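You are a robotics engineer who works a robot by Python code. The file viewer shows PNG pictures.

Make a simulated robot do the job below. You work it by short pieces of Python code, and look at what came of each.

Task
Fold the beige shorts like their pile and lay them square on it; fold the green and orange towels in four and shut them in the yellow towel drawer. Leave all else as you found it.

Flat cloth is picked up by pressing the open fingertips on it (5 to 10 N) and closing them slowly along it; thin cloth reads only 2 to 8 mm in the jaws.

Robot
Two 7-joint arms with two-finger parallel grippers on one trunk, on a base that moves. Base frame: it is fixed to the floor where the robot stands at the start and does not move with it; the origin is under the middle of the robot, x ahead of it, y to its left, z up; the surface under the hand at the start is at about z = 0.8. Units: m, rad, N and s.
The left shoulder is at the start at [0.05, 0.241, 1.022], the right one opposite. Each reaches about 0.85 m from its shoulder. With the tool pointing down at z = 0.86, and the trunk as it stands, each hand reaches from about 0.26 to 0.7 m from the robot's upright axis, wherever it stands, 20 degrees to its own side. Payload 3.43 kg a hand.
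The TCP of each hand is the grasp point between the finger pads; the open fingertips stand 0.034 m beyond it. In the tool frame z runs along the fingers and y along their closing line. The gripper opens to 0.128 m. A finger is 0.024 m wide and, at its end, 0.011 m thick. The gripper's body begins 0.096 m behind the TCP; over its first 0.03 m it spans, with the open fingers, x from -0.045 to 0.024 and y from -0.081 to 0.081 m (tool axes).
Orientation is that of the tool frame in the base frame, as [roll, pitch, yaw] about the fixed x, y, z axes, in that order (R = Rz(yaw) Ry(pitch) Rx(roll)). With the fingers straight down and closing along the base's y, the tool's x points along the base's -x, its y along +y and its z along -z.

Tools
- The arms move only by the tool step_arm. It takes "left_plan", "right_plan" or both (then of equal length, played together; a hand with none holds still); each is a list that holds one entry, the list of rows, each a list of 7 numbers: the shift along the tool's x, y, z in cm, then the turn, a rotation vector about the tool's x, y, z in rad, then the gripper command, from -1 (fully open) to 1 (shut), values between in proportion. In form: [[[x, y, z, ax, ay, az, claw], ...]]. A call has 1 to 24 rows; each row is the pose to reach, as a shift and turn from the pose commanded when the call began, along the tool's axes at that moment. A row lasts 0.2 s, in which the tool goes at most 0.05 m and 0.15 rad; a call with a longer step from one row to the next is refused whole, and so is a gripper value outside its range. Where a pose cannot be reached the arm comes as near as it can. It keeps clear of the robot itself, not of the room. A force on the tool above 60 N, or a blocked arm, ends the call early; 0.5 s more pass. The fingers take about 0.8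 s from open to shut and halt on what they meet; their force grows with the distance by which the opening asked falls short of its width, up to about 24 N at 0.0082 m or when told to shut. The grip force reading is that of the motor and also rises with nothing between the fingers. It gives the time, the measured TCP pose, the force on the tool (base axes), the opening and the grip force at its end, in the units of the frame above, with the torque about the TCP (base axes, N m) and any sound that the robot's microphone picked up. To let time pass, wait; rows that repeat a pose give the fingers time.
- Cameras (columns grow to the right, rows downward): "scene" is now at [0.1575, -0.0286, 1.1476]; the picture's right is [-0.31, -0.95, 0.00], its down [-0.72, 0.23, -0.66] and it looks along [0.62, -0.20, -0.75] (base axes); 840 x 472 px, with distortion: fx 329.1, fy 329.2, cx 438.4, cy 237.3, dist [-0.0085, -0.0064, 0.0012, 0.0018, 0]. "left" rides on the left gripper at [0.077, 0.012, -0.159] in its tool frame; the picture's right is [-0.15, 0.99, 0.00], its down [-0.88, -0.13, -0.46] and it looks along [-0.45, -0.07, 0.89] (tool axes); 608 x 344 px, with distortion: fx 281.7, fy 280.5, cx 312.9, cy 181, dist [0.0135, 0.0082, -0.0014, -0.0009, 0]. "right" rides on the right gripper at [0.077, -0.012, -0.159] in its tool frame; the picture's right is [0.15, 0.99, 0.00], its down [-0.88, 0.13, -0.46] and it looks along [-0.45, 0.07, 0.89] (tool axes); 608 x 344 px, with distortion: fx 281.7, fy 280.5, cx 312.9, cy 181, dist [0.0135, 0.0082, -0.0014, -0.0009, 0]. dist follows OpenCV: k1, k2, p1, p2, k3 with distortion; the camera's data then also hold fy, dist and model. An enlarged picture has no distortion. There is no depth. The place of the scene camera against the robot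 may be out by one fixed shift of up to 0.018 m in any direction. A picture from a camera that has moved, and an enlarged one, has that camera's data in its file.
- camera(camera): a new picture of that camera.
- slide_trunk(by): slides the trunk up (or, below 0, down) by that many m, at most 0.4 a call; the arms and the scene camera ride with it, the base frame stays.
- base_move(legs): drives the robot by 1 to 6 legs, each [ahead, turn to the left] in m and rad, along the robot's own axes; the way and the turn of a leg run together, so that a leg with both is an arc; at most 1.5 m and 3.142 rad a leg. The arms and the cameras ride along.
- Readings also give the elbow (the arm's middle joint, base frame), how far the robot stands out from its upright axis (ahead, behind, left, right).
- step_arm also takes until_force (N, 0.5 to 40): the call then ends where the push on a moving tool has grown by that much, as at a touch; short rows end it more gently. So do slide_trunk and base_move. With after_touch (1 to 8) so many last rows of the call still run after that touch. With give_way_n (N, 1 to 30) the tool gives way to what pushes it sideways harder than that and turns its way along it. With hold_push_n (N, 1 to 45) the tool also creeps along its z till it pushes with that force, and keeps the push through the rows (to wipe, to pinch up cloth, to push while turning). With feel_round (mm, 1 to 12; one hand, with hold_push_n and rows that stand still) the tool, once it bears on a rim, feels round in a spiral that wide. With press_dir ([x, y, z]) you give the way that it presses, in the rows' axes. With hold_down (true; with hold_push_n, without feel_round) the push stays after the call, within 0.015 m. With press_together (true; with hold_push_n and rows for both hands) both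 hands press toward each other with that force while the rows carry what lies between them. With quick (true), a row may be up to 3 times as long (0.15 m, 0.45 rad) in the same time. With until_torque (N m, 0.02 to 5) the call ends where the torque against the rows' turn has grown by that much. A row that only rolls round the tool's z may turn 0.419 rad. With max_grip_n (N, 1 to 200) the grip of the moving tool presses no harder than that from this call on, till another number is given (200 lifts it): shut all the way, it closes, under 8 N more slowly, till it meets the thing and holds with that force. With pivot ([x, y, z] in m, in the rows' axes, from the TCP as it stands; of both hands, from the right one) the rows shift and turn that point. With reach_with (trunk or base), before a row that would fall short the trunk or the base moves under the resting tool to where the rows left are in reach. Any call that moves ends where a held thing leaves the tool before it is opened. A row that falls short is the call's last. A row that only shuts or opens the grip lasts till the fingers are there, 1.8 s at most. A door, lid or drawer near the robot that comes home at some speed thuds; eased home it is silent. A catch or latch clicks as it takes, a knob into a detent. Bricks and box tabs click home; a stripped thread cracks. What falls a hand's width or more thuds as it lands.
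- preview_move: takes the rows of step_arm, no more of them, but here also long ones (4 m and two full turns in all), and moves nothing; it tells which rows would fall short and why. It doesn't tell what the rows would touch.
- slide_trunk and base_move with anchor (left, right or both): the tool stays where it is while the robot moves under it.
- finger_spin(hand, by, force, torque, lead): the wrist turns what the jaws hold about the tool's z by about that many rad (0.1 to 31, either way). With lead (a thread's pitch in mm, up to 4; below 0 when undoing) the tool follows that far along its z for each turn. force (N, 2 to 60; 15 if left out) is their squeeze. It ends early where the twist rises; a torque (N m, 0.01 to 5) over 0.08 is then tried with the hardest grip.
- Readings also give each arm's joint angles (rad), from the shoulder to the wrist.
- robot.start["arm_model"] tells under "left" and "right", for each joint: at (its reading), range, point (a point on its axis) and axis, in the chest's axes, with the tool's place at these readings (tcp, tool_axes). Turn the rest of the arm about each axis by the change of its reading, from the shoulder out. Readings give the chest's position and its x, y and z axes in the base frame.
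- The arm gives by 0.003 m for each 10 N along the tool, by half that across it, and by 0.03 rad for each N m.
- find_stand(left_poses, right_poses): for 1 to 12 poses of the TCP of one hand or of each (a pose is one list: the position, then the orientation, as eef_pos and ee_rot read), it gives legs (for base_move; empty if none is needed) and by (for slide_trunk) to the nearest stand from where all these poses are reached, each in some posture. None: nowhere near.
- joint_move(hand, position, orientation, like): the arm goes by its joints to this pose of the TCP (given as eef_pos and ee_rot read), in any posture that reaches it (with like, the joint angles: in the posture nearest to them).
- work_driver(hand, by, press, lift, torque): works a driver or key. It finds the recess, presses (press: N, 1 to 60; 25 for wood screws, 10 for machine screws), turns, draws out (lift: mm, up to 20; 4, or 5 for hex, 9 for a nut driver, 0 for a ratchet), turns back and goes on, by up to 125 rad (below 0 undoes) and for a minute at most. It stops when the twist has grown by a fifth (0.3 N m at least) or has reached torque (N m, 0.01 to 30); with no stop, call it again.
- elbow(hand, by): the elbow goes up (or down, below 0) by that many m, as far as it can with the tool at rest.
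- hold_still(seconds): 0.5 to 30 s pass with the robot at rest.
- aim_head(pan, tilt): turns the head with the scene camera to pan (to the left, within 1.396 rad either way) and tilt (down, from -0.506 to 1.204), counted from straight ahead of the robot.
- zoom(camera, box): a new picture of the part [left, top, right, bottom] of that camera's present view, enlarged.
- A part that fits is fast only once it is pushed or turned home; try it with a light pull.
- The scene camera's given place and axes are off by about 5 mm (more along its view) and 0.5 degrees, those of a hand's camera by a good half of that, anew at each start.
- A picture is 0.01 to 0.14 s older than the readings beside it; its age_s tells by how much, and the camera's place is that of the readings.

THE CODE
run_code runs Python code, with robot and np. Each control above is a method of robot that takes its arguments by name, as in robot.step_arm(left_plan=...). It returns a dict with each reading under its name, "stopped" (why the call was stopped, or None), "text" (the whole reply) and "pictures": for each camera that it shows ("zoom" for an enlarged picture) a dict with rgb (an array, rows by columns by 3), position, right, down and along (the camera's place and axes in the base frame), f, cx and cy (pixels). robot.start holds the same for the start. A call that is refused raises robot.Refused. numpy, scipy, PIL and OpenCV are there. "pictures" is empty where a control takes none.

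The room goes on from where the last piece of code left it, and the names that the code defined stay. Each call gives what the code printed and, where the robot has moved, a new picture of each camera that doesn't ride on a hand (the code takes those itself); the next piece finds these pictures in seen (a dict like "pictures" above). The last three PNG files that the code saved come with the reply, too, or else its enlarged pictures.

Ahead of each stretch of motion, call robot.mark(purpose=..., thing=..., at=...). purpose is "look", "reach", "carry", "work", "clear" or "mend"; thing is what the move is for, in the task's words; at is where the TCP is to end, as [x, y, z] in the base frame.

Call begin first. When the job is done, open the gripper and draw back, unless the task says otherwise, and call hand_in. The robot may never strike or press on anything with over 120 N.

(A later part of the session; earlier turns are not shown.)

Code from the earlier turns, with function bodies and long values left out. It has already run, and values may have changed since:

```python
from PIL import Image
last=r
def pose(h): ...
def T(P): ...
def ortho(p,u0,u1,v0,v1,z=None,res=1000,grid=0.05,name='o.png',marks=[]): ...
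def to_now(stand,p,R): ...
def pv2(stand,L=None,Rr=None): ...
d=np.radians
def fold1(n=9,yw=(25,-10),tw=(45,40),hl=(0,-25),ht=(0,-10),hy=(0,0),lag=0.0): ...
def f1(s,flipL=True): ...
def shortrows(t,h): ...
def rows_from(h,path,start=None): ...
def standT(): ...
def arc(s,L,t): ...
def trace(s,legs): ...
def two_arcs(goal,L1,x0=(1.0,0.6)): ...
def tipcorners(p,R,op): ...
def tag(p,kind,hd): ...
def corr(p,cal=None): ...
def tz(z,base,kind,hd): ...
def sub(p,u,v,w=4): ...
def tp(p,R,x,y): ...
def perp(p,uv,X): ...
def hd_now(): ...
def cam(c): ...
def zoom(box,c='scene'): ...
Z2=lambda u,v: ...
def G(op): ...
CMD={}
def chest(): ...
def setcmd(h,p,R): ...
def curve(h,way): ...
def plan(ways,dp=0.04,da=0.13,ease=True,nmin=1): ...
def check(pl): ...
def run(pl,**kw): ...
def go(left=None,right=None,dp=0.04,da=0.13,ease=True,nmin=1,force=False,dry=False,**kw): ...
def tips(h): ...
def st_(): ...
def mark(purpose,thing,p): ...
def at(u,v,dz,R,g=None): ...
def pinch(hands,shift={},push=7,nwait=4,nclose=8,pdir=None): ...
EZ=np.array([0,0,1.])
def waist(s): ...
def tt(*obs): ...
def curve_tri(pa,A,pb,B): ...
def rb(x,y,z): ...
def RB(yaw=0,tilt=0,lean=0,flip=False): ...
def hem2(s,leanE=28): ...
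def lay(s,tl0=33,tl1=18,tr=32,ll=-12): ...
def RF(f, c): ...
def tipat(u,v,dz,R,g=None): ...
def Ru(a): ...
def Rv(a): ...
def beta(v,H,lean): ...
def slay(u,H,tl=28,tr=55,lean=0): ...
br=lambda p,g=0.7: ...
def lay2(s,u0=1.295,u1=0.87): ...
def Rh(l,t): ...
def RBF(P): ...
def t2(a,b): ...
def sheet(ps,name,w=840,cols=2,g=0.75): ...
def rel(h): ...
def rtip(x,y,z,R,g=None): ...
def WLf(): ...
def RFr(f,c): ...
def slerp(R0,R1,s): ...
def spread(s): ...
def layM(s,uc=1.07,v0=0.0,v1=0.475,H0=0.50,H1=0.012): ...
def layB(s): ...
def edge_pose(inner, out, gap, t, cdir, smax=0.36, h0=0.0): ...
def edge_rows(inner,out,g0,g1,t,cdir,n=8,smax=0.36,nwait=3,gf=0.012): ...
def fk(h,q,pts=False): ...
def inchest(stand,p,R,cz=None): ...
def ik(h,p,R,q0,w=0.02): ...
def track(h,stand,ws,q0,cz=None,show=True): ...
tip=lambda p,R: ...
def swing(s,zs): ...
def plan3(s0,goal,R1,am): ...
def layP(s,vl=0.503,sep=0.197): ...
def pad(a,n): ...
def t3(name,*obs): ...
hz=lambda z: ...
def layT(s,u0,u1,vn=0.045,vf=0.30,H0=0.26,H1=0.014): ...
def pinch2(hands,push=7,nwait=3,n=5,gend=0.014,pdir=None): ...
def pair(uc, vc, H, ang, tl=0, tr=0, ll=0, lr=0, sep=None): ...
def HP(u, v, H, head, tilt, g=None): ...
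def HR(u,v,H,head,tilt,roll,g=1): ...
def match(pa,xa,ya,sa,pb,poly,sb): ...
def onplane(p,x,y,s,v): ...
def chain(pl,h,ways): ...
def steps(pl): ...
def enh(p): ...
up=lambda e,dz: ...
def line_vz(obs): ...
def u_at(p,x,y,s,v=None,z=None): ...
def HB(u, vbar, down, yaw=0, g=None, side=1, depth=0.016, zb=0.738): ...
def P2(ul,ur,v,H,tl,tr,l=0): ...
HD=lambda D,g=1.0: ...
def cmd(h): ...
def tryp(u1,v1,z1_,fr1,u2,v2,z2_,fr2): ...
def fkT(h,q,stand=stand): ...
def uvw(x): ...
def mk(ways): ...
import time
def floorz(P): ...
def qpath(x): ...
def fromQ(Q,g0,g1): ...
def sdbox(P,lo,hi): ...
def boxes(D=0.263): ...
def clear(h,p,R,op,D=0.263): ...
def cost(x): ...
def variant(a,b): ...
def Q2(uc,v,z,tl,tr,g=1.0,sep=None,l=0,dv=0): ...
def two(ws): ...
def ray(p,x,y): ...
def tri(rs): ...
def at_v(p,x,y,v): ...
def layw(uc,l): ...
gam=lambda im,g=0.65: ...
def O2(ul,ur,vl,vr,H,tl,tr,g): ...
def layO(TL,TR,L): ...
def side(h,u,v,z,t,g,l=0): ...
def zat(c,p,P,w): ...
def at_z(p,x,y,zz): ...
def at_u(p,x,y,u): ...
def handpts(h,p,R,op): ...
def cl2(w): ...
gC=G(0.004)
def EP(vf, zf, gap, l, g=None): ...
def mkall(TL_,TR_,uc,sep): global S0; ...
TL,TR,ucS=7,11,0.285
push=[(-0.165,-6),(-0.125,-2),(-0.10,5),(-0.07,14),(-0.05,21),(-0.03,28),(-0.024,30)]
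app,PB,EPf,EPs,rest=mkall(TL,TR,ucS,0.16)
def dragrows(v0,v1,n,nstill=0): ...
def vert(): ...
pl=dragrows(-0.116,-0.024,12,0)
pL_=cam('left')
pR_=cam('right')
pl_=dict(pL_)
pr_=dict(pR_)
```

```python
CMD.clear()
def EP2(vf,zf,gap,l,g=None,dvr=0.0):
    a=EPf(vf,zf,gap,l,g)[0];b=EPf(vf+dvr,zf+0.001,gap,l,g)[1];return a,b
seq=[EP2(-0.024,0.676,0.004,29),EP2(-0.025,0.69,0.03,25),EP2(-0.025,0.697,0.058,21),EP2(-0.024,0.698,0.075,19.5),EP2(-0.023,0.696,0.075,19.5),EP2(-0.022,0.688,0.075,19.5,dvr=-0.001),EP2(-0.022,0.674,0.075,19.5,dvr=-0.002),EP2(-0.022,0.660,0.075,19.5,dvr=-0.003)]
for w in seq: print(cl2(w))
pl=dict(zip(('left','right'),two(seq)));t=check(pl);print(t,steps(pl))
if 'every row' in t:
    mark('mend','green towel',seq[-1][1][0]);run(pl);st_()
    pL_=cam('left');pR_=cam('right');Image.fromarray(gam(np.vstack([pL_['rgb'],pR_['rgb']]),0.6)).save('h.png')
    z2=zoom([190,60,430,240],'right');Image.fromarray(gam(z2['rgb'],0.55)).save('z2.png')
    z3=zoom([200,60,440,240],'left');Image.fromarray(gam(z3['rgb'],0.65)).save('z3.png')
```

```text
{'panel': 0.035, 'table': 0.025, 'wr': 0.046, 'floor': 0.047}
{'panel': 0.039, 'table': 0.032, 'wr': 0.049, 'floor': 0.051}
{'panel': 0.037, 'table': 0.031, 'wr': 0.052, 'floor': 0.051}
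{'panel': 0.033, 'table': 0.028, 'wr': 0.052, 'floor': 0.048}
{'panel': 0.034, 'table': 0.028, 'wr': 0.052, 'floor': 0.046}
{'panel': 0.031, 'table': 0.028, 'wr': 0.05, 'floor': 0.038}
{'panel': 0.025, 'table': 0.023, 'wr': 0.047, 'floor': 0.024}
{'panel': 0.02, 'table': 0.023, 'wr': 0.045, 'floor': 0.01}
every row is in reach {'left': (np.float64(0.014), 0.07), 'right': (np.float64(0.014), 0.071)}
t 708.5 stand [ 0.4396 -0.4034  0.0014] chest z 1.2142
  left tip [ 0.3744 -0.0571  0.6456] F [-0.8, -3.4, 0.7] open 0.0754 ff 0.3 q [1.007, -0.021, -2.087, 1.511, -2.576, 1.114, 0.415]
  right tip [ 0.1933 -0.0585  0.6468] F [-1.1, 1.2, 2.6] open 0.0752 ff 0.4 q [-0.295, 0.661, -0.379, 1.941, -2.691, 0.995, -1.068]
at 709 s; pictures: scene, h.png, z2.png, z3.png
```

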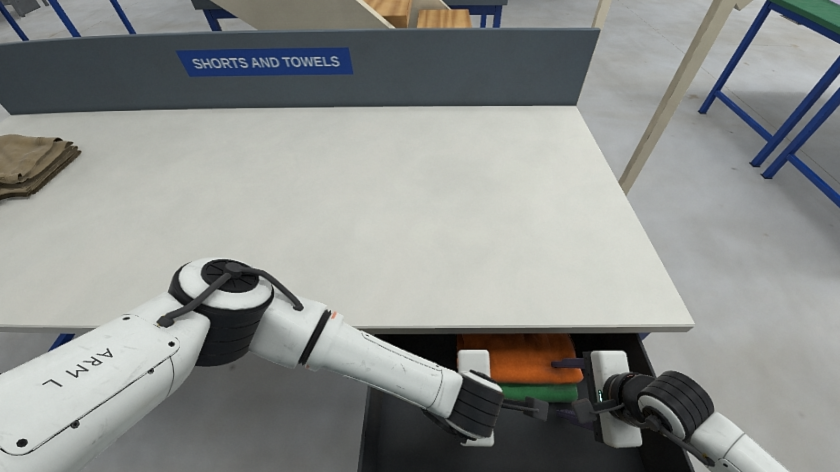

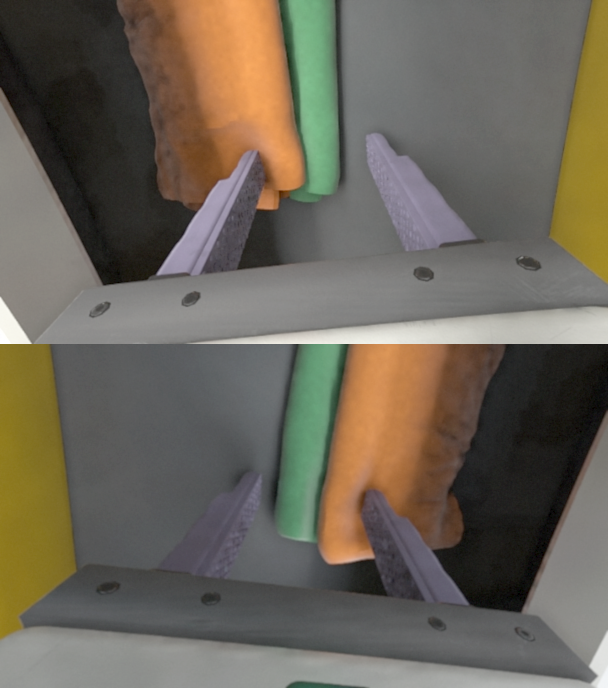

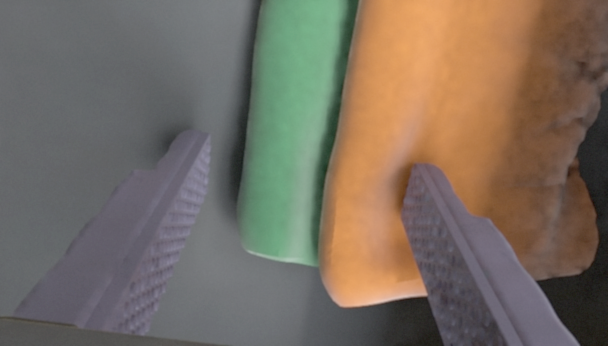

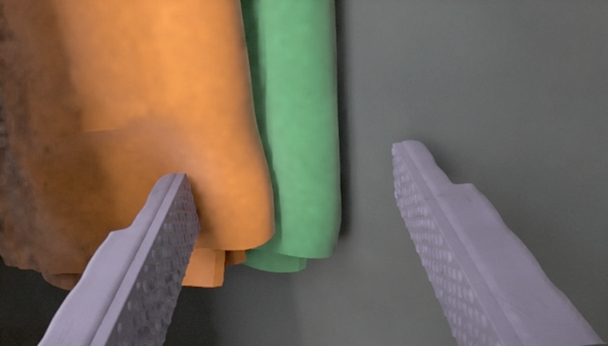

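```python
seq=[EP2(-0.022,0.655,0.075,19.5,dvr=-0.003)]+[EP2(-0.022,0.654,0.075,19.5,dvr=-0.003)]*4
for gp in np.linspace(0.075,0.034,11)[1:]:
    l=min(29,np.degrees(np.arcsin(0.0287/(gp+0.011))));seq.append(EP2(-0.022,0.654,gp,l,dvr=-0.003))
seq+=[EP2(-0.022,0.654,0.032,29,g=G(0.026),dvr=-0.003),EP2(-0.022,0.654,0.031,29,g=1.0,dvr=-0.003),EP2(-0.022,0.654,0.031,29,g=1.0,dvr=-0.003)]
print([min(cl2(w)['panel'],cl2(w)['table']) for w in seq])
pl=dict(zip(('left','right'),two(seq)));t=check(pl);print(t,steps(pl))
if 'every row' in t:
    mark('mend','green towel',seq[-1][1][0]);r=run(pl,hold_push_n=8,press_dir=vert());st_()
    print(T(tip(*pose('left'))),T(tip(*pose('right'))))
    pL_=cam('left');pR_=cam('right');Image.fromarray(gam(np.vstack([pL_['rgb'],pR_['rgb']]),0.6)).save('h.png')
    z2=zoom([190,60,430,240],'right');Image.fromarray(gam(z2['rgb'],0.55)).save('z2.png')
    z3=zoom([200,60,440,240],'left');Image.fromarray(gam(z3['rgb'],0.65)).save('z3.png')
```

```text
[0.018, 0.018, 0.018, 0.018, 0.018, 0.017, 0.015, 0.014, 0.011, 0.008, 0.004, 0.003, 0.005, 0.007, 0.009, 0.01, 0.01, 0.01]
every row is in reach {'left': (np.float64(0.002), 0.033), 'right': (np.float64(0.002), 0.033)}
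t 717.4 stand [ 0.4396 -0.4034  0.0014] chest z 1.2142
  left tip [ 0.3732 -0.0332  0.6408] F [-1.8, -2.1, 6.1] open 0.013 ff 24.0 q [0.96, -0.051, -2.143, 1.464, -2.793, 1.164, 0.522]
  right tip [ 0.194  -0.0356  0.6432] F [-1.7, 2.7, 6.1] open 0.02 ff 23.4 q [-0.354, 0.623, -0.365, 1.895, -2.824, 0.778, -1.073]
[ 0.3643 -0.0338  0.6418] [ 0.2058 -0.0367  0.6452]
at 718 s; pictures: scene, h.png, z2.png, z3.png
```

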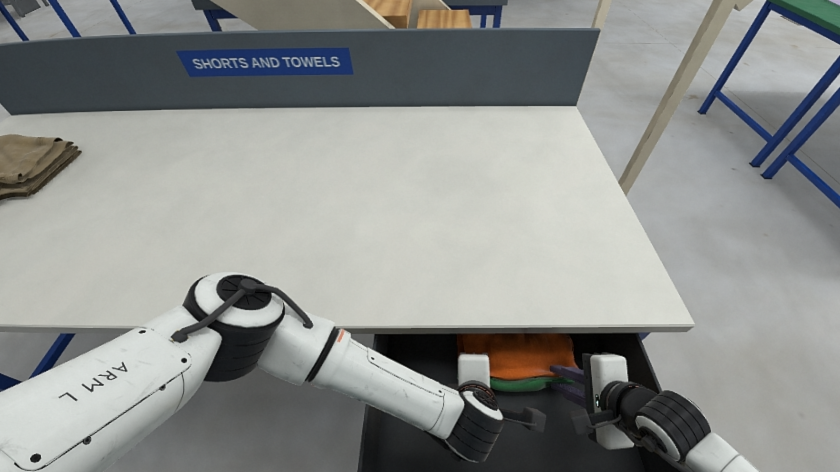

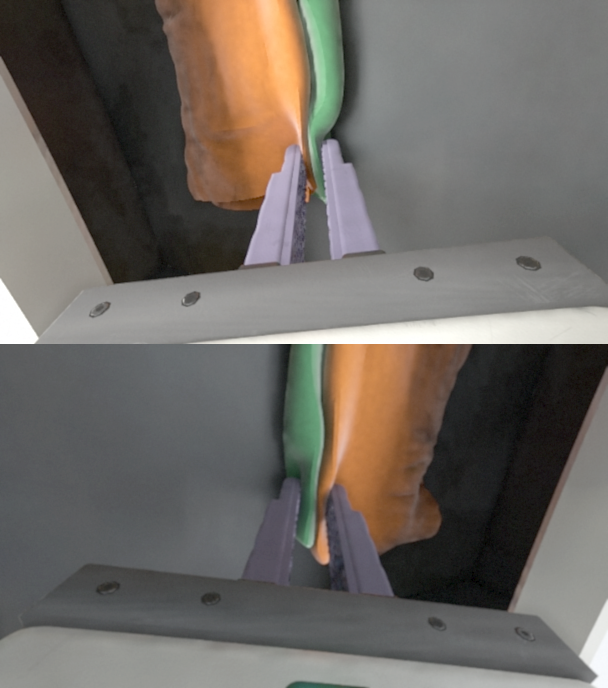

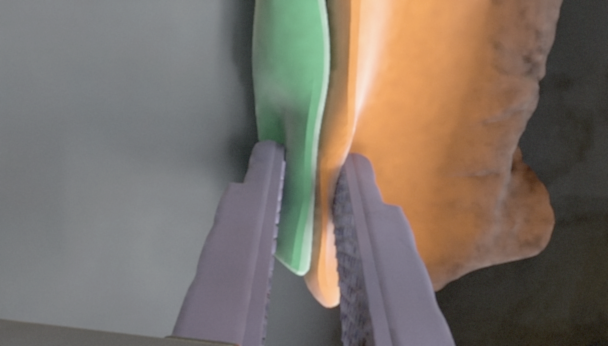

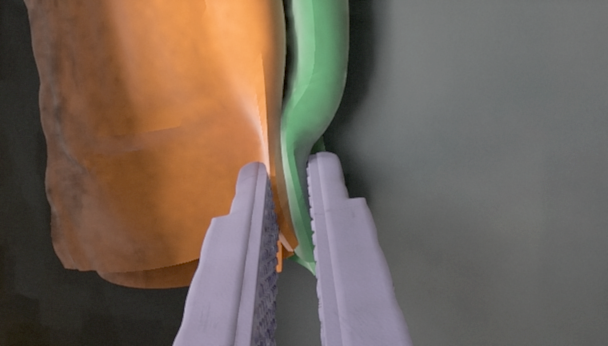

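```python
CMD.clear()
tl_=T(tip(*pose('left')));tr_=T(tip(*pose('right')));S0=np.linalg.norm((tl_-tr_)[:2])-0.001;print(S0)
ws_=[Q2(ucS,-0.037,0.675,TL,TR,l=30,dv=0.001),Q2(ucS,-0.046,0.708,TL,TR,l=31),Q2(ucS,-0.085,0.718,TL,TR,l=27)]
for w in ws_: print(cl2((( w[0][0],w[0][1],G(0.02)),(w[1][0],w[1][1],G(0.02)))))
mark('mend','green towel',Q2(ucS,-0.155,0.672,TL,TR,l=2)[1][0])
go(*two(ws_),dp=0.014);st_()
pL_=cam('left');pR_=cam('right');Image.fromarray(gam(np.vstack([pL_['rgb'],pR_['rgb']]),0.6)).save('h.png')
z2=zoom([170,20,450,240],'right');Image.fromarray(gam(z2['rgb'],0.55)).save('z2.png')
z3=zoom([180,20,460,240],'left');Image.fromarray(gam(z3['rgb'],0.65)).save('z3.png')
```

```text
0.15751541359180668
{'panel': 0.021, 'table': 0.035, 'wr': 0.046, 'floor': 0.042}
{'panel': 0.029, 'table': 0.047, 'wr': 0.053, 'floor': 0.075}
{'panel': 0.022, 'table': 0.077, 'wr': 0.059, 'floor': 0.086}
t 719.9 stand [ 0.4396 -0.4034  0.0014] chest z 1.2142
  left tip [ 0.3725 -0.0833  0.715 ] F [-0.6, -3.9, -0.9] open 0.0124 ff 24.0 q [1.045, -0.028, -2.063, 1.787, -2.688, 1.417, 0.55]
  right tip [ 0.1934 -0.0835  0.7141] F [-1.1, 1.0, -0.9] open 0.0191 ff 24.8 q [-0.545, 0.745, -0.251, 2.232, -2.81, 0.949, -0.97]
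at 720 s; pictures: scene, h.png, z2.png, z3.png
```

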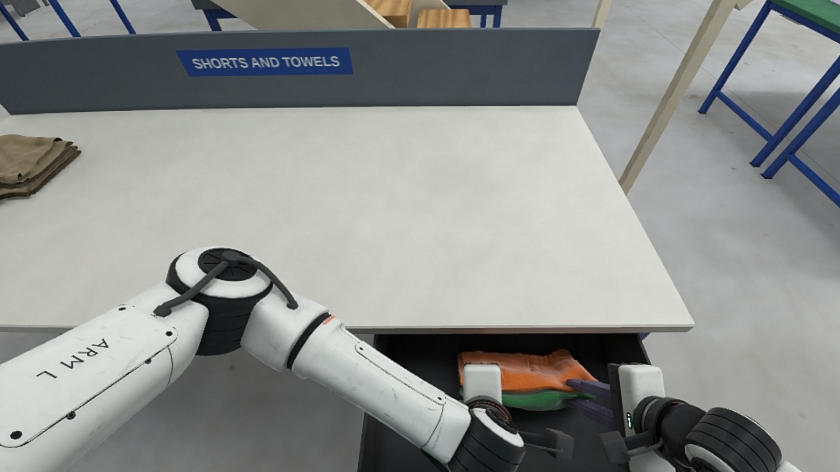

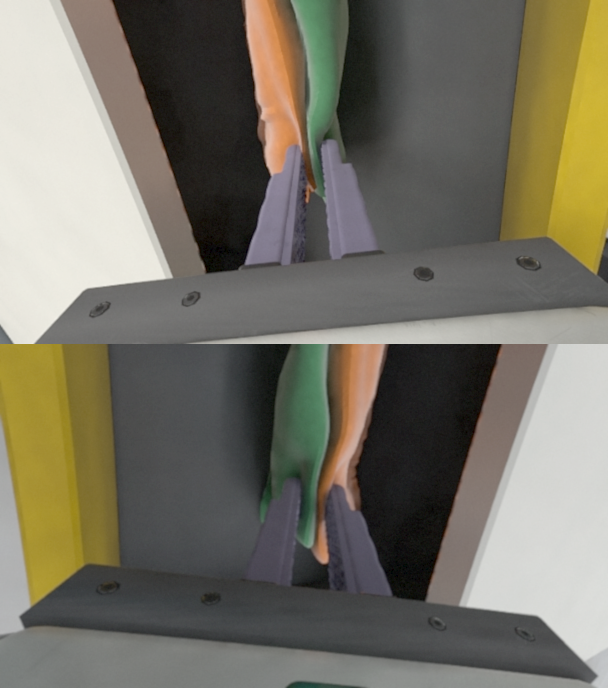

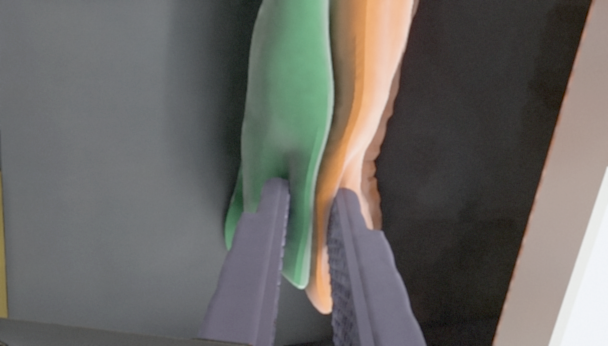

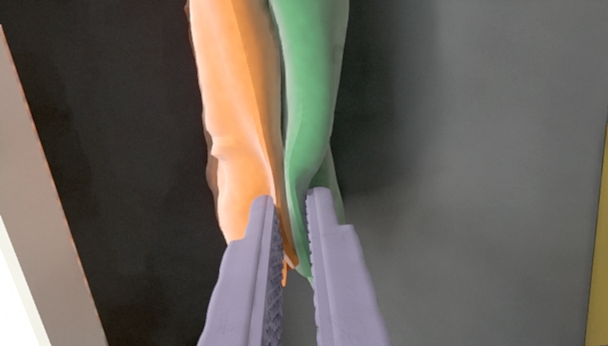

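```python
for zz in(0.622,0.64,0.66):
    print(zz,'right corner',at_z(z2,226,240,zz),at_z(z2,240,160,zz),'left',at_z(z3,344,220,zz),at_z(z3,330,150,zz),'orange hem',at_z(z3,207,150,zz),at_z(z2,380,200,zz))
z1=zoom([440,330,640,440]);Image.fromarray(gam(z1['rgb'],0.6)).save('z1.png')
z2b=zoom([235,100,335,200],'right');Image.fromarray(gam(z2b['rgb'],0.45)).save('z2.png')
z3b=zoom([290,90,390,190],'left');Image.fromarray(gam(z3b['rgb'],0.55)).save('z3.png')
```

```text
0.622 right corner [ 0.16  -0.087  0.622] [ 0.213 -0.083  0.622] left [ 0.399 -0.068  0.622] [ 0.352 -0.063  0.622] orange hem [0.345 0.037 0.622] [0.193 0.034 0.622]
0.64 right corner [ 0.166 -0.094  0.64 ] [ 0.215 -0.09   0.64 ] left [ 0.393 -0.076  0.64 ] [ 0.349 -0.072  0.64 ] orange hem [0.343 0.022 0.64 ] [0.196 0.019 0.64 ]
0.66 right corner [ 0.172 -0.101  0.66 ] [ 0.217 -0.098  0.66 ] left [ 0.387 -0.084  0.66 ] [ 0.346 -0.08   0.66 ] orange hem [0.34  0.006 0.66 ] [0.199 0.003 0.66 ]
at 723 s; pictures: z1.png, z2.png, z3.png
```

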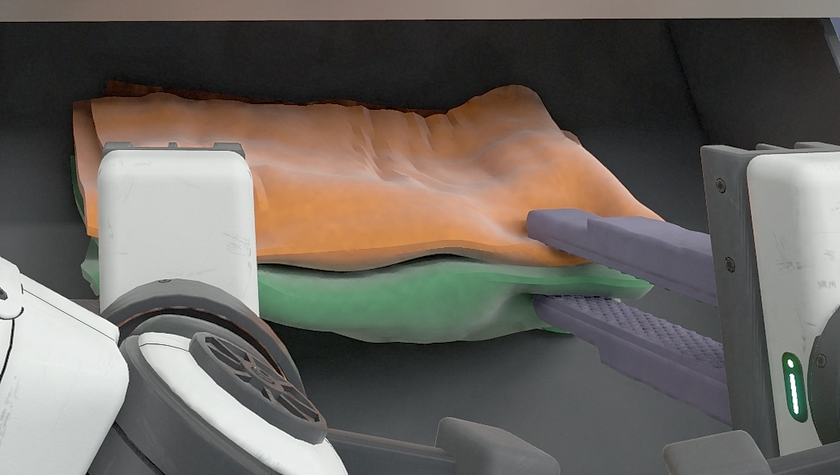

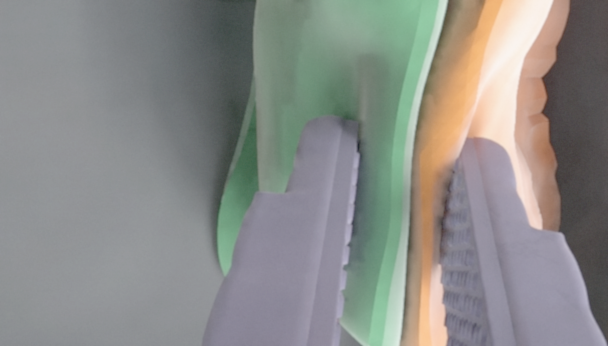

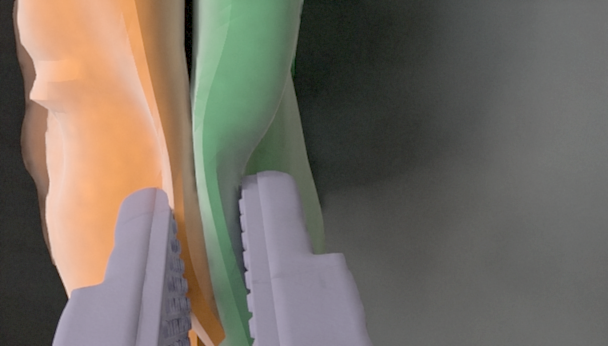

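```python
for L in(45,42,39,36):
    ws_=[Q2(ucS,-0.075,0.76,TL,TR,l=27+(L-27)*0.45),Q2(ucS,-0.048,0.79,TL,TR,l=L-2)]
    Bs=[Q2(ucS,-0.032,0.778,TL,TR,l=L),Q2(ucS,-0.045,0.757,TL,TR,l=L),Q2(ucS,-0.085,0.725,TL,TR,l=L*0.7),Q2(ucS,-0.125,0.695,TL,TR,l=L*0.3),Q2(ucS,-0.158,0.675,TL,TR,l=1)]
    t=check(plan(dict(zip(('left','right'),two(ws_+Bs))),0.02,0.08));print(L,t[:150])
    if 'every row' in t: break
for w in ws_+Bs: print(cl2((( w[0][0],w[0][1],G(0.02)),(w[1][0],w[1][1],G(0.02)))))
if 'every row' in t:
    go(*two(ws_),dp=0.02,da=0.08);st_()
    pL_=cam('left');pR_=cam('right');Image.fromarray(gam(np.vstack([pL_['rgb'],pR_['rgb']]),0.6)).save('h.png')
    z2=zoom([130,0,430,230],'right');Image.fromarray(gam(z2['rgb'],0.55)).save('z2.png')
    z1=zoom([440,315,640,425]);Image.fromarray(gam(z1['rgb'],0.6)).save('z1.png')
    z3=zoom([220,0,500,230],'left')
```

```text
45 every row is in reach
{'panel': 0.046, 'table': 0.057, 'wr': 0.072, 'floor': 0.126}
{'panel': 0.06, 'table': 0.031, 'wr': 0.08, 'floor': 0.154}
{'panel': 0.053, 'table': 0.016, 'wr': 0.068, 'floor': 0.141}
{'panel': 0.029, 'table': 0.029, 'wr': 0.057, 'floor': 0.12}
{'panel': 0.019, 'table': 0.075, 'wr': 0.058, 'floor': 0.092}
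{'panel': 0.027, 'table': 0.081, 'wr': 0.064, 'floor': 0.068}
{'panel': 0.015, 'table': 0.079, 'wr': 0.062, 'floor': 0.052}
t 726.0 stand [ 0.4396 -0.4034  0.0014] chest z 1.2143
  left tip [ 0.37   -0.0459  0.7869] F [-1.0, -3.0, -0.7] open 0.0122 ff 23.7 q [1.189, -0.119, -2.136, 1.895, -2.777, 1.634, 0.688]
  right tip [ 0.1945 -0.0453  0.7867] F [-2.3, 1.3, 0.1] open 0.0184 ff 23.9 q [-0.691, 0.454, -0.007, 2.368, -2.848, 0.855, -1.307]
at 727 s; pictures: scene, h.png, z2.png, z1.png
```

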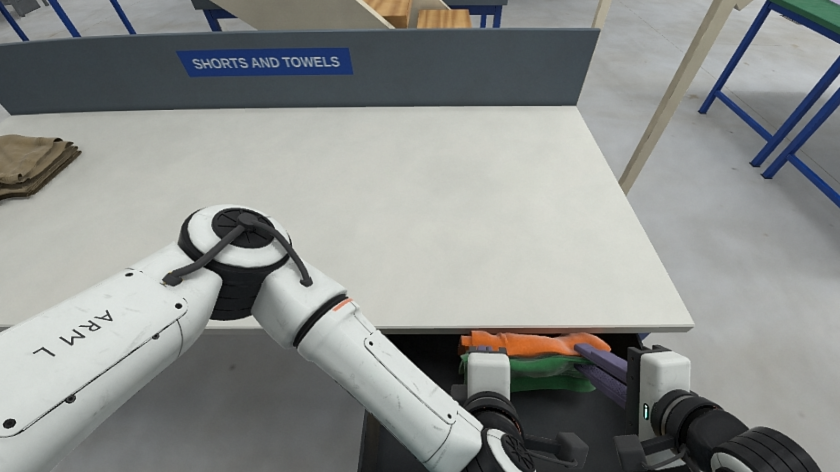

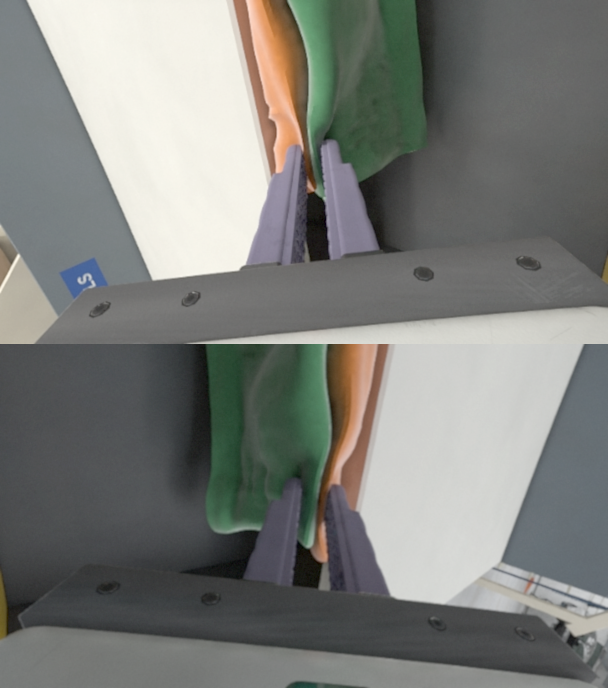

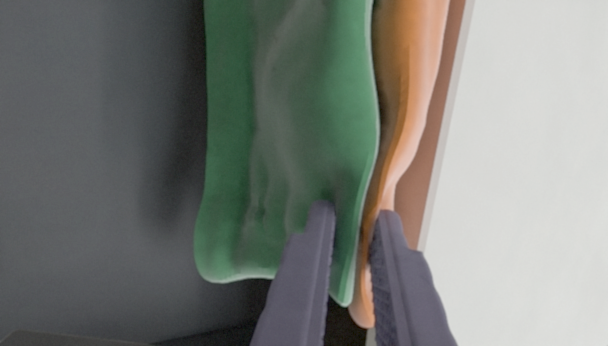

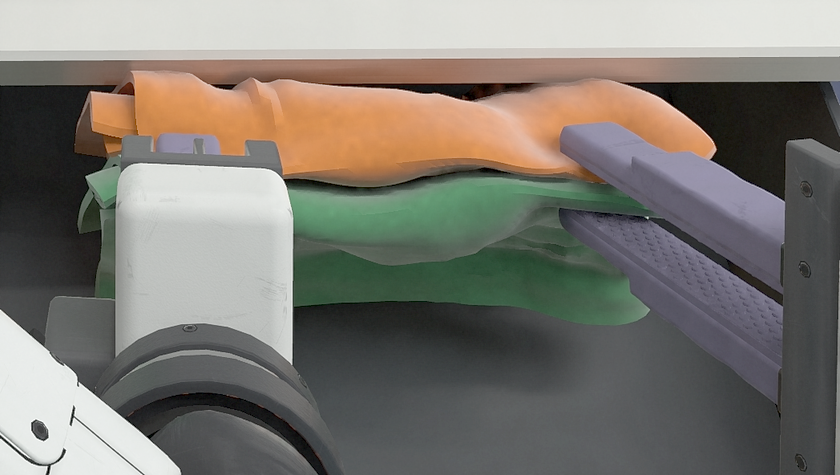

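```python
X,e=tri([(z1,645,313),(z2,203,275)]);print('corner',T(X).round(3),np.round(e,4))
for zz in(0.64,0.65,0.66,0.67):
    print(zz,'scene hem',at_z(z1,420,301,zz),'R cam hem',at_z(z2,207,60,zz),'R corner',at_z(z2,197,250,zz),'L cam',at_z(pL_,416,20,zz),at_z(pL_,426,140,zz))
Image.fromarray(gam(z3['rgb'],0.6)).save('z3.png')
print(T(z1['position']),T(z2['position']),T(z3['position']))
```

```text
corner [ 0.148 -0.063  0.67 ] [0.0038 0.0038]
0.64 scene hem [ 0.244 -0.05   0.64 ] R cam hem [ 0.281 -0.05   0.64 ] R corner [ 0.153 -0.051  0.64 ] L cam [ 0.276 -0.057  0.64 ] [ 0.39  -0.067  0.64 ]
0.65 scene hem [ 0.247 -0.053  0.65 ] R cam hem [ 0.28  -0.055  0.65 ] R corner [ 0.156 -0.056  0.65 ] L cam [ 0.277 -0.062  0.65 ] [ 0.387 -0.071  0.65 ]
0.66 scene hem [ 0.25  -0.056  0.66 ] R cam hem [ 0.279 -0.06   0.66 ] R corner [ 0.159 -0.061  0.66 ] L cam [ 0.278 -0.067  0.66 ] [ 0.384 -0.075  0.66 ]
0.67 scene hem [ 0.253 -0.059  0.67 ] R cam hem [ 0.277 -0.065  0.67 ] R corner [ 0.162 -0.066  0.67 ] L cam [ 0.279 -0.071  0.67 ] [ 0.381 -0.079  0.67 ]
[ 0.4448 -0.2477  1.3316] [ 0.241  -0.1919  0.9279] [ 0.3098 -0.1907  0.9276]
at 727 s; pictures: z3.png
```

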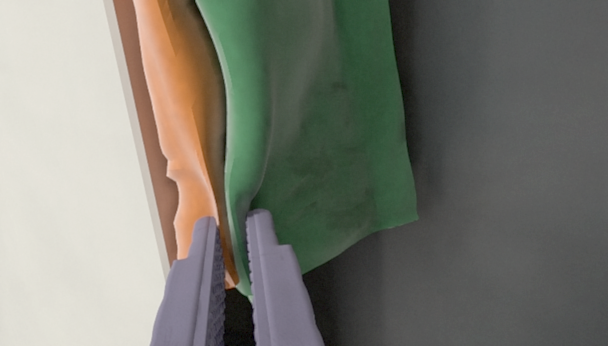

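```python
import itertools
def simstrip(strats,params,dt=4e-4,tail=0.9):
    N=14;B=[(s,p_) for s in range(len(strats)) for p_ in params];nb=len(B)
    c_=np.array([b[1][0] for b in B]);ga=np.array([b[1][1] for b in B]);mu=np.array([b[1][2] for b in B]);Ls=np.array([b[1][3] for b in B]);tf=np.array([b[1][4] for b in B]);inc=np.array([b[1][5] for b in B])
    h=(Ls/N)[:,None];g=9.81;EI=(g*c_**3)[:,None]
    nr=max(len(s) for s in strats);Rw=np.array([[list(s[min(i,len(s)-1)]) for i in range(nr+1)] for s in strats])[[b[0] for b in B]]
    f1=Rw[:,0].copy();f2=f1.copy()
    x=np.zeros((nb,N+2,2));x[:,:,0]=f1[:,0:1];x[:,:,1]=f1[:,1:2]-h*(np.arange(N+2)-1);vv=np.zeros_like(x)
    k0=np.zeros((nb,N));k0[:,N//2:]=-(inc/ (c_*1.6))[:,None]*h   # natural curl toward -v in the lower half
    t=-0.8;ks=100/h**2
    while t<0.2*(nr-1)+tail:
        s=np.clip(t/0.2,0,nr-1);i=int(s);tg=Rw[:,i]+(Rw[:,i+1]-Rw[:,i])*(s-i)
        f1+=(tg-f1)*(dt/tf)[:,None];f2+=(f1-f2)*(dt/tf)[:,None]
        la=np.radians(f2[:,2])*min(1,(t+0.8)/0.2);nx=np.stack([f2[:,:2]-h*np.stack([np.sin(la),-np.cos(la)],1),f2[:,:2]],1);vv[:,:2]=(nx-x[:,:2])/dt;x[:,:2]=nx
        e=np.diff(x,axis=1);ln=np.linalg.norm(e,axis=2);tn=e/ln[...,None];nn=np.stack([-tn[...,1],tn[...,0]],-1);de=np.diff(vv,axis=1)
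        Fs=(ks*(ln-h)+300*(de*tn).sum(2))[...,None]*tn
        th=np.arctan2(tn[:,:-1,0]*tn[:,1:,1]-tn[:,:-1,1]*tn[:,1:,0],(tn[:,:-1]*tn[:,1:]).sum(2));om=(de*nn).sum(2)/ln
        M=EI/h**2*((th-k0)+0.002*np.diff(om,axis=1));Mp=np.pad(M,((0,0),(1,1)));Fb=((Mp[:,:-1]-Mp[:,1:])/ln)[...,None]*nn
        F=Fs+Fb;a=np.zeros_like(x);a[:,:-1]+=F;a[:,1:]-=F;a[...,1]-=g
        vv+=dt*(a-(ga if t>-0.1 else ga*0+18)[:,None,None]*vv)
        pen=x[...,1]+dt*vv[...,1]<0.622
        dvz=np.where(pen,(0.622-x[...,1])/dt-vv[...,1],0);vv[...,1]+=dvz
        vv[...,0]-=np.sign(vv[...,0])*np.minimum(np.abs(vv[...,0]),mu[:,None]*dvz)
        x[:,2:]+=dt*vv[:,2:];t+=dt
        if -dt<t<=0: x0=x.copy()
    return x.reshape(len(strats),len(params),N+2,2),x0.reshape(len(strats),len(params),N+2,2)
s0=(-0.05,0.787,43)
def lin(a,b,n): return [tuple(np.array(a)+(np.array(b)-np.array(a))*(i+1)/n) for i in range(n)]
end_=(-0.16,0.675,2)
ST={}
ST['slow']=[s0]+lin(s0,(-0.035,0.775,45),2)+lin((-0.035,0.775,45),(-0.06,0.752,42),3)+lin((-0.06,0.752,42),end_,7)
ST['fastdiag']=[s0,(-0.035,0.777,45),(-0.035,0.777,45),(-0.078,0.755,38),(-0.116,0.724,30)]+lin((-0.116,0.724,30),end_,4)
ST['fastdiag0']=[s0,(-0.035,0.777,45),(-0.078,0.755,38),(-0.116,0.724,30)]+lin((-0.116,0.724,30),end_,4)
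for back in(-0.078,-0.12):
    pre=[s0]+lin(s0,(back,0.787,40),1 if back>-0.1 else 2)
    ST[f'sw{back}a']=pre+[(-0.033,0.782,45),(-0.045,0.74,43),(-0.085,0.715,35)]+lin((-0.085,0.715,35),end_,4)
    ST[f'sw{back}b']=pre+[(-0.033,0.782,45),(-0.07,0.745,40),(-0.105,0.715,32)]+lin((-0.105,0.715,32),end_,4)
    ST[f'sw{back}c']=pre+[(-0.033,0.785,45),(-0.033,0.775,45),(-0.06,0.737,40),(-0.1,0.712,32)]+lin((-0.1,0.712,32),end_,4)
params=list(itertools.product((0.018,0.028),(2,7),(0.2,0.4),(0.132,0.142),(0.05,0.1),(0.3,0.55)))
t0=time.time();X,X0=simstrip(list(ST.values()),params);print(time.time()-t0)
print('start hem',X0[0,:,-1].mean(0).round(3),X0[0,:,-1].std(0).round(3),'incl',np.degrees(np.arctan2(*(np.diff(X0[0,:,-3::2],axis=1)[:,0]*[-1,-1]).T)).round(0)[:16])
for k_,x in zip(ST,X):
    ok=(x[:,-1,0]-x[:,-3,0])>0.01
    print(f'{k_:12s} untucked {ok.mean():.2f}  hem v {x[ok,-1,0].mean() if ok.any() else 0:.3f} ', ' '.join(f"{ok[np.array([p_[j]==params[0][j] for p_ in params])].mean():.2f}/{ok[np.array([p_[j]!=params[0][j] for p_ in params])].mean():.2f}" for j in range(6)))
```

```text
11.372709035873413
start hem [-0.049  0.65 ] [0.002 0.005] incl [ 8. 14.  8. 14.  7. 13.  7. 13.  8. 14.  8. 14.  7. 13.  7. 13.]
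slow         untucked 0.59  hem v -0.052  0.50/0.69 0.56/0.62 0.19/1.00 0.62/0.56 0.59/0.59 0.69/0.50
fastdiag     untucked 0.95  hem v -0.055  0.97/0.94 0.91/1.00 0.91/1.00 0.91/1.00 0.97/0.94 1.00/0.91
fastdiag0    untucked 1.00  hem v -0.056  1.00/1.00 1.00/1.00 1.00/1.00 1.00/1.00 1.00/1.00 1.00/1.00
sw-0.078a    untucked 0.77  hem v -0.055  0.84/0.69 0.78/0.75 0.53/1.00 0.84/0.69 0.84/0.69 0.81/0.72
sw-0.078b    untucked 0.80  hem v -0.053  0.72/0.88 0.88/0.72 0.59/1.00 0.97/0.62 0.81/0.78 0.81/0.78
sw-0.078c    untucked 0.98  hem v -0.053  1.00/0.97 1.00/0.97 0.97/1.00 1.00/0.97 1.00/0.97 1.00/0.97
sw-0.12a     untucked 0.88  hem v -0.055  0.91/0.84 0.97/0.78 0.75/1.00 0.91/0.84 0.94/0.81 0.91/0.84
sw-0.12b     untucked 0.89  hem v -0.057  0.91/0.88 1.00/0.78 0.78/1.00 0.97/0.81 0.94/0.84 0.91/0.88
sw-0.12c     untucked 1.00  hem v -0.053  1.00/1.00 1.00/1.00 1.00/1.00 1.00/1.00 1.00/1.00 1.00/1.00
at 727 s; pictures: none, as the robot has not moved
```

```python
ST={}
ST['fastdiag0']=[s0,(-0.035,0.777,45),(-0.078,0.755,38),(-0.116,0.724,30)]+lin((-0.116,0.724,30),end_,4)
ST['fd_flat']=[s0,(-0.033,0.775,45),(-0.08,0.76,38),(-0.116,0.726,30)]+lin((-0.116,0.726,30),end_,4)
ST['fd_flat_low']=[s0,(-0.033,0.768,45),(-0.08,0.755,38),(-0.116,0.722,30)]+lin((-0.116,0.722,30),end_,4)
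ST['q1']=[s0,(-0.033,0.777,45),(-0.10,0.752,38),(-0.13,0.712,26)]+lin((-0.13,0.712,26),end_,3)
ST['q2']=[s0,(-0.033,0.777,45),(-0.125,0.735,32),(-0.14,0.70,18)]+lin((-0.14,0.70,18),end_,2)
ST['q3']=[s0,(-0.033,0.777,45),(-0.033,0.772,45),(-0.125,0.735,32),(-0.14,0.70,18)]+lin((-0.14,0.70,18),end_,2)
for back in(-0.08,-0.12):
    pre=[s0]+lin(s0,(back,0.787,40),1 if back>-0.1 else 2)
    ST[f'sw{back}c']=pre+[(-0.033,0.785,45),(-0.033,0.775,45),(-0.06,0.737,40),(-0.1,0.712,32)]+lin((-0.1,0.712,32),end_,4)
    ST[f'sw{back}d']=pre+[(-0.033,0.782,45),(-0.075,0.762,40),(-0.11,0.727,32)]+lin((-0.11,0.727,32),end_,4)
    ST[f'sw{back}e']=pre+[(-0.033,0.785,45),(-0.033,0.775,45),(-0.075,0.748,40),(-0.112,0.718,32)]+lin((-0.112,0.718,32),end_,4)
params=list(itertools.product((0.018,0.028),(2,7),(0.2,0.35),(0.132,0.142),(0.05,0.1),(0.7,1.05)))
X,X0=simstrip(list(ST.values()),params)
print('start hem',X0[0,:,-1].mean(0).round(3),'incl',np.degrees(np.arctan2(*(np.diff(X0[0,:,-3::2],axis=1)[:,0]*[-1,-1]).T)).round(0)[:4])
for k_,x in zip(ST,X):
    ok=(x[:,-1,0]-x[:,-3,0])>0.01
    print(f'{k_:12s} untucked {ok.mean():.2f}  hem v {x[ok,-1,0].mean() if ok.any() else 0:.3f} min {x[ok,-1,0].min() if ok.any() else 0:.3f}', ' '.join(f"{ok[np.array([p_[j]==params[0][j] for p_ in params])].mean():.2f}/{ok[np.array([p_[j]!=params[0][j] for p_ in params])].mean():.2f}" for j in range(6)))
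```

```text
start hem [-0.054  0.652] incl [18. 27. 18. 27.]
fastdiag0    untucked 0.66  hem v -0.056 min -0.084 0.72/0.59 0.56/0.75 0.44/0.88 0.56/0.75 0.72/0.59 0.91/0.41
fd_flat      untucked 0.58  hem v -0.056 min -0.074 0.62/0.53 0.50/0.66 0.38/0.78 0.44/0.72 0.69/0.47 0.84/0.31
fd_flat_low  untucked 0.66  hem v -0.055 min -0.073 0.69/0.62 0.59/0.72 0.41/0.91 0.56/0.75 0.72/0.59 0.88/0.44
q1           untucked 0.77  hem v -0.059 min -0.084 0.81/0.72 0.69/0.84 0.62/0.91 0.66/0.88 0.88/0.66 0.97/0.56
q2           untucked 0.98  hem v -0.063 min -0.093 1.00/0.97 0.97/1.00 0.97/1.00 0.97/1.00 1.00/0.97 1.00/0.97
q3           untucked 0.98  hem v -0.064 min -0.100 1.00/0.97 0.97/1.00 0.97/1.00 0.97/1.00 1.00/0.97 1.00/0.97
sw-0.08c     untucked 0.75  hem v -0.054 min -0.065 0.78/0.72 0.84/0.66 0.50/1.00 0.75/0.75 0.88/0.62 0.84/0.66
sw-0.08d     untucked 0.75  hem v -0.056 min -0.078 0.75/0.75 0.75/0.75 0.50/1.00 0.75/0.75 0.78/0.72 0.97/0.53
sw-0.08e     untucked 0.75  hem v -0.054 min -0.071 0.78/0.72 0.75/0.75 0.56/0.94 0.66/0.84 0.84/0.66 0.94/0.56
sw-0.12c     untucked 0.83  hem v -0.054 min -0.066 0.88/0.78 0.88/0.78 0.69/0.97 0.81/0.84 0.91/0.75 0.94/0.72
sw-0.12d     untucked 0.75  hem v -0.059 min -0.086 0.75/0.75 0.75/0.75 0.56/0.94 0.75/0.75 0.78/0.72 0.97/0.53
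sw-0.12e     untucked 0.77  hem v -0.056 min -0.086 0.84/0.69 0.69/0.84 0.66/0.88 0.62/0.91 0.91/0.62 0.91/0.62
at 727 s; pictures: none, as the robot has not moved
```

```python
rows=[(-0.032,0.777,45),(-0.123,0.735,32),(-0.138,0.70,18),(-0.147,0.688,11),(-0.153,0.681,6),(-0.157,0.676,2),(-0.157,0.676,2)]
seq=[Q2(ucS,v,z,TL,TR,l=l) for v,z,l in rows]
for w in seq: print(cl2((( w[0][0],w[0][1],G(0.02)),(w[1][0],w[1][1],G(0.02)))))
pl=dict(zip(('left','right'),two(seq)));t=check(pl);print(t,steps(pl))
if 'every row' in t:
    mark('mend','green towel',seq[-1][1][0]);t_0=last['t'];r=run(pl,quick=True);st_()
    pL_=cam('left');pR_=cam('right');Image.fromarray(gam(np.vstack([pL_['rgb'],pR_['rgb']]),0.7)).save('h.png')
    pl_=dict(pL_);pl_['rgb']=gam(pL_['rgb'],0.7);pr_=dict(pR_);pr_['rgb']=gam(pR_['rgb'],0.7)
    ortho(pl_,0.2,0.48,-0.28,0.05,0.64,1800,0.05,'a.png');ortho(pr_,0.08,0.36,-0.28,0.05,0.64,1800,0.05,'b.png')
```

```text
{'panel': 0.052, 'table': 0.016, 'wr': 0.068, 'floor': 0.14}
{'panel': 0.029, 'table': 0.107, 'wr': 0.073, 'floor': 0.102}
{'panel': 0.015, 'table': 0.106, 'wr': 0.066, 'floor': 0.071}
{'panel': 0.013, 'table': 0.093, 'wr': 0.064, 'floor': 0.062}
{'panel': 0.013, 'table': 0.086, 'wr': 0.063, 'floor': 0.056}
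{'panel': 0.015, 'table': 0.08, 'wr': 0.062, 'floor': 0.053}
{'panel': 0.015, 'table': 0.08, 'wr': 0.062, 'floor': 0.053}
left hand would fall short: row 2, 3 (row 2: the arm would meet the robot's body; short by 0.071 m and 0.175 rad; another posture of the arm reaches the last pose; with reach_with the robot looks for a place from which the rows are in reach) {'left': (np.float64(0.093), 0.246), 'right': (np.float64(0.093), 0.247)}
at 730 s; pictures: scene
```

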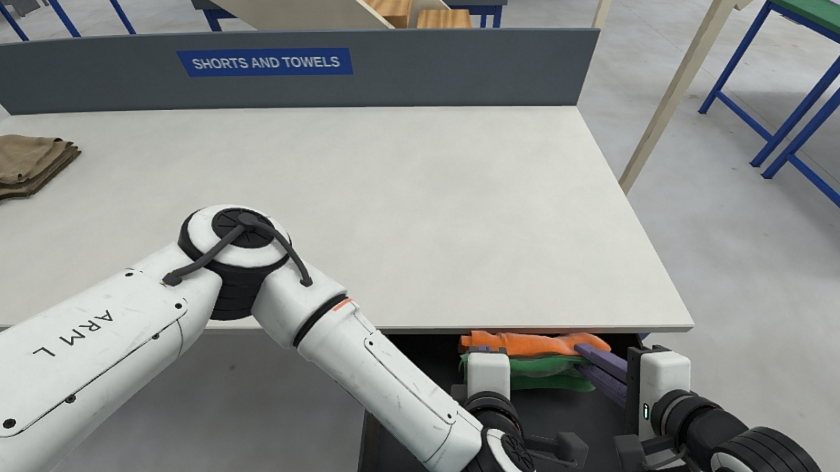

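```python
ST={}
ST['a']=[s0,(-0.035,0.777,44),(-0.125,0.735,21),(-0.142,0.70,11),(-0.152,0.686,6),(-0.16,0.677,2)]
ST['b']=[s0,(-0.035,0.777,44),(-0.135,0.735,19),(-0.147,0.697,9),(-0.155,0.683,4),(-0.16,0.677,2)]
ST['c']=[s0,(-0.035,0.777,44),(-0.135,0.72,19),(-0.15,0.692,7),(-0.16,0.677,2)]
ST['d']=[s0,(-0.035,0.782,44),(-0.135,0.745,19),(-0.147,0.70,9),(-0.155,0.683,4),(-0.16,0.677,2)]
params=list(itertools.product((0.018,0.028),(2,7),(0.2,0.35),(0.132,0.142),(0.05,0.1),(0.4,0.7,1.05)))
X,X0=simstrip(list(ST.values()),params)
for k_,x in zip(ST,X):
    ok=(x[:,-1,0]-x[:,-3,0])>0.01
    seq=[Q2(ucS,v+0.003,z,TL,TR,l=l) for v,z,l in ST[k_][1:]];pl=dict(zip(('left','right'),two(seq)))
    print(f'{k_:3s} untucked {ok.mean():.2f}  hem v {x[ok,-1,0].mean():.3f} min {x[ok,-1,0].min():.3f}',check(pl)[:110],steps(pl)['left'],[cl2((( w[0][0],w[0][1],G(0.02)),(w[1][0],w[1][1],G(0.02))))['panel'] for w in seq])
```

```text
a   untucked 0.98  hem v -0.066 min -0.100 every row is in reach (np.float64(0.086), 0.403) [0.054, 0.043, 0.026, 0.018, 0.015]
b   untucked 0.99  hem v -0.072 min -0.108 every row is in reach (np.float64(0.094), 0.438) [0.054, 0.036, 0.024, 0.018, 0.015]
c   untucked 0.99  hem v -0.067 min -0.104 every row is in reach (np.float64(0.1), 0.438) [0.054, 0.03, 0.022, 0.015]
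d   untucked 0.96  hem v -0.076 min -0.114 every row is in reach (np.float64(0.092), 0.438) [0.058, 0.042, 0.026, 0.018, 0.015]
at 732 s; pictures: scene
```

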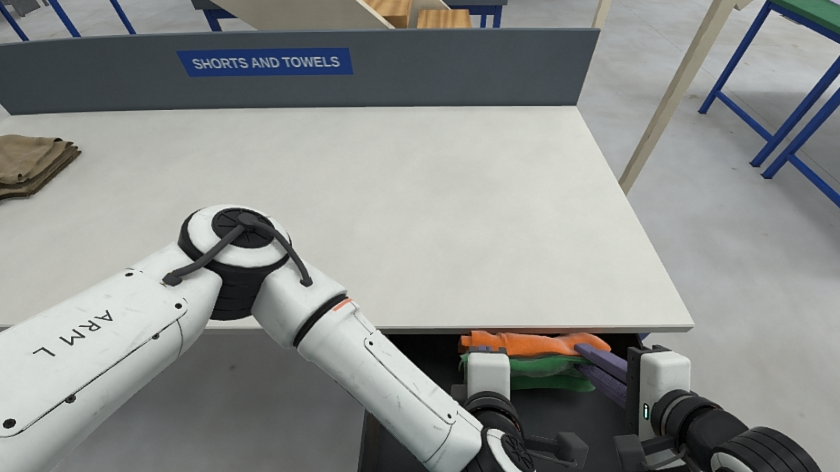

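```python
rows=[(-0.032,0.777,44),(-0.123,0.729,21),(-0.14,0.698,10),(-0.149,0.685,6),(-0.155,0.678,2),(-0.155,0.678,2)]
seq=[Q2(ucS,v,z,TL,TR,l=l) for v,z,l in rows]
pl=dict(zip(('left','right'),two(seq)));t=check(pl);print(t,steps(pl))
if 'every row' in t:
    mark('mend','green towel',seq[-1][1][0]);r=run(pl,quick=True);st_()
    pL_=cam('left');pR_=cam('right');Image.fromarray(gam(np.vstack([pL_['rgb'],pR_['rgb']]),0.7)).save('h.png')
    pl_=dict(pL_);pl_['rgb']=gam(pL_['rgb'],0.7);pr_=dict(pR_);pr_['rgb']=gam(pR_['rgb'],0.7)
    ortho(pl_,0.2,0.48,-0.28,0.05,0.64,1800,0.05,'a.png');ortho(pr_,0.08,0.36,-0.28,0.05,0.64,1800,0.05,'b.png')
```

```text
every row is in reach {'left': (np.float64(0.089), 0.403), 'right': (np.float64(0.09), 0.404)}
t 735.8 stand [ 0.4396 -0.4033  0.0014] chest z 1.2139
  left tip [ 0.3722 -0.1531  0.6748] F [-0.1, -1.1, 0.4] open 0.0112 ff 24.1 q [1.028, 0.009, -1.998, 1.672, -2.258, 1.162, 0.342]
  right tip [ 0.1937 -0.1537  0.6748] F [-0.6, 0.7, 0.6] open 0.0175 ff 24.3 q [-0.433, 0.504, -0.143, 2.121, -2.594, 1.471, -1.211]
at 736 s; pictures: scene, h.png, a.png, b.png
```

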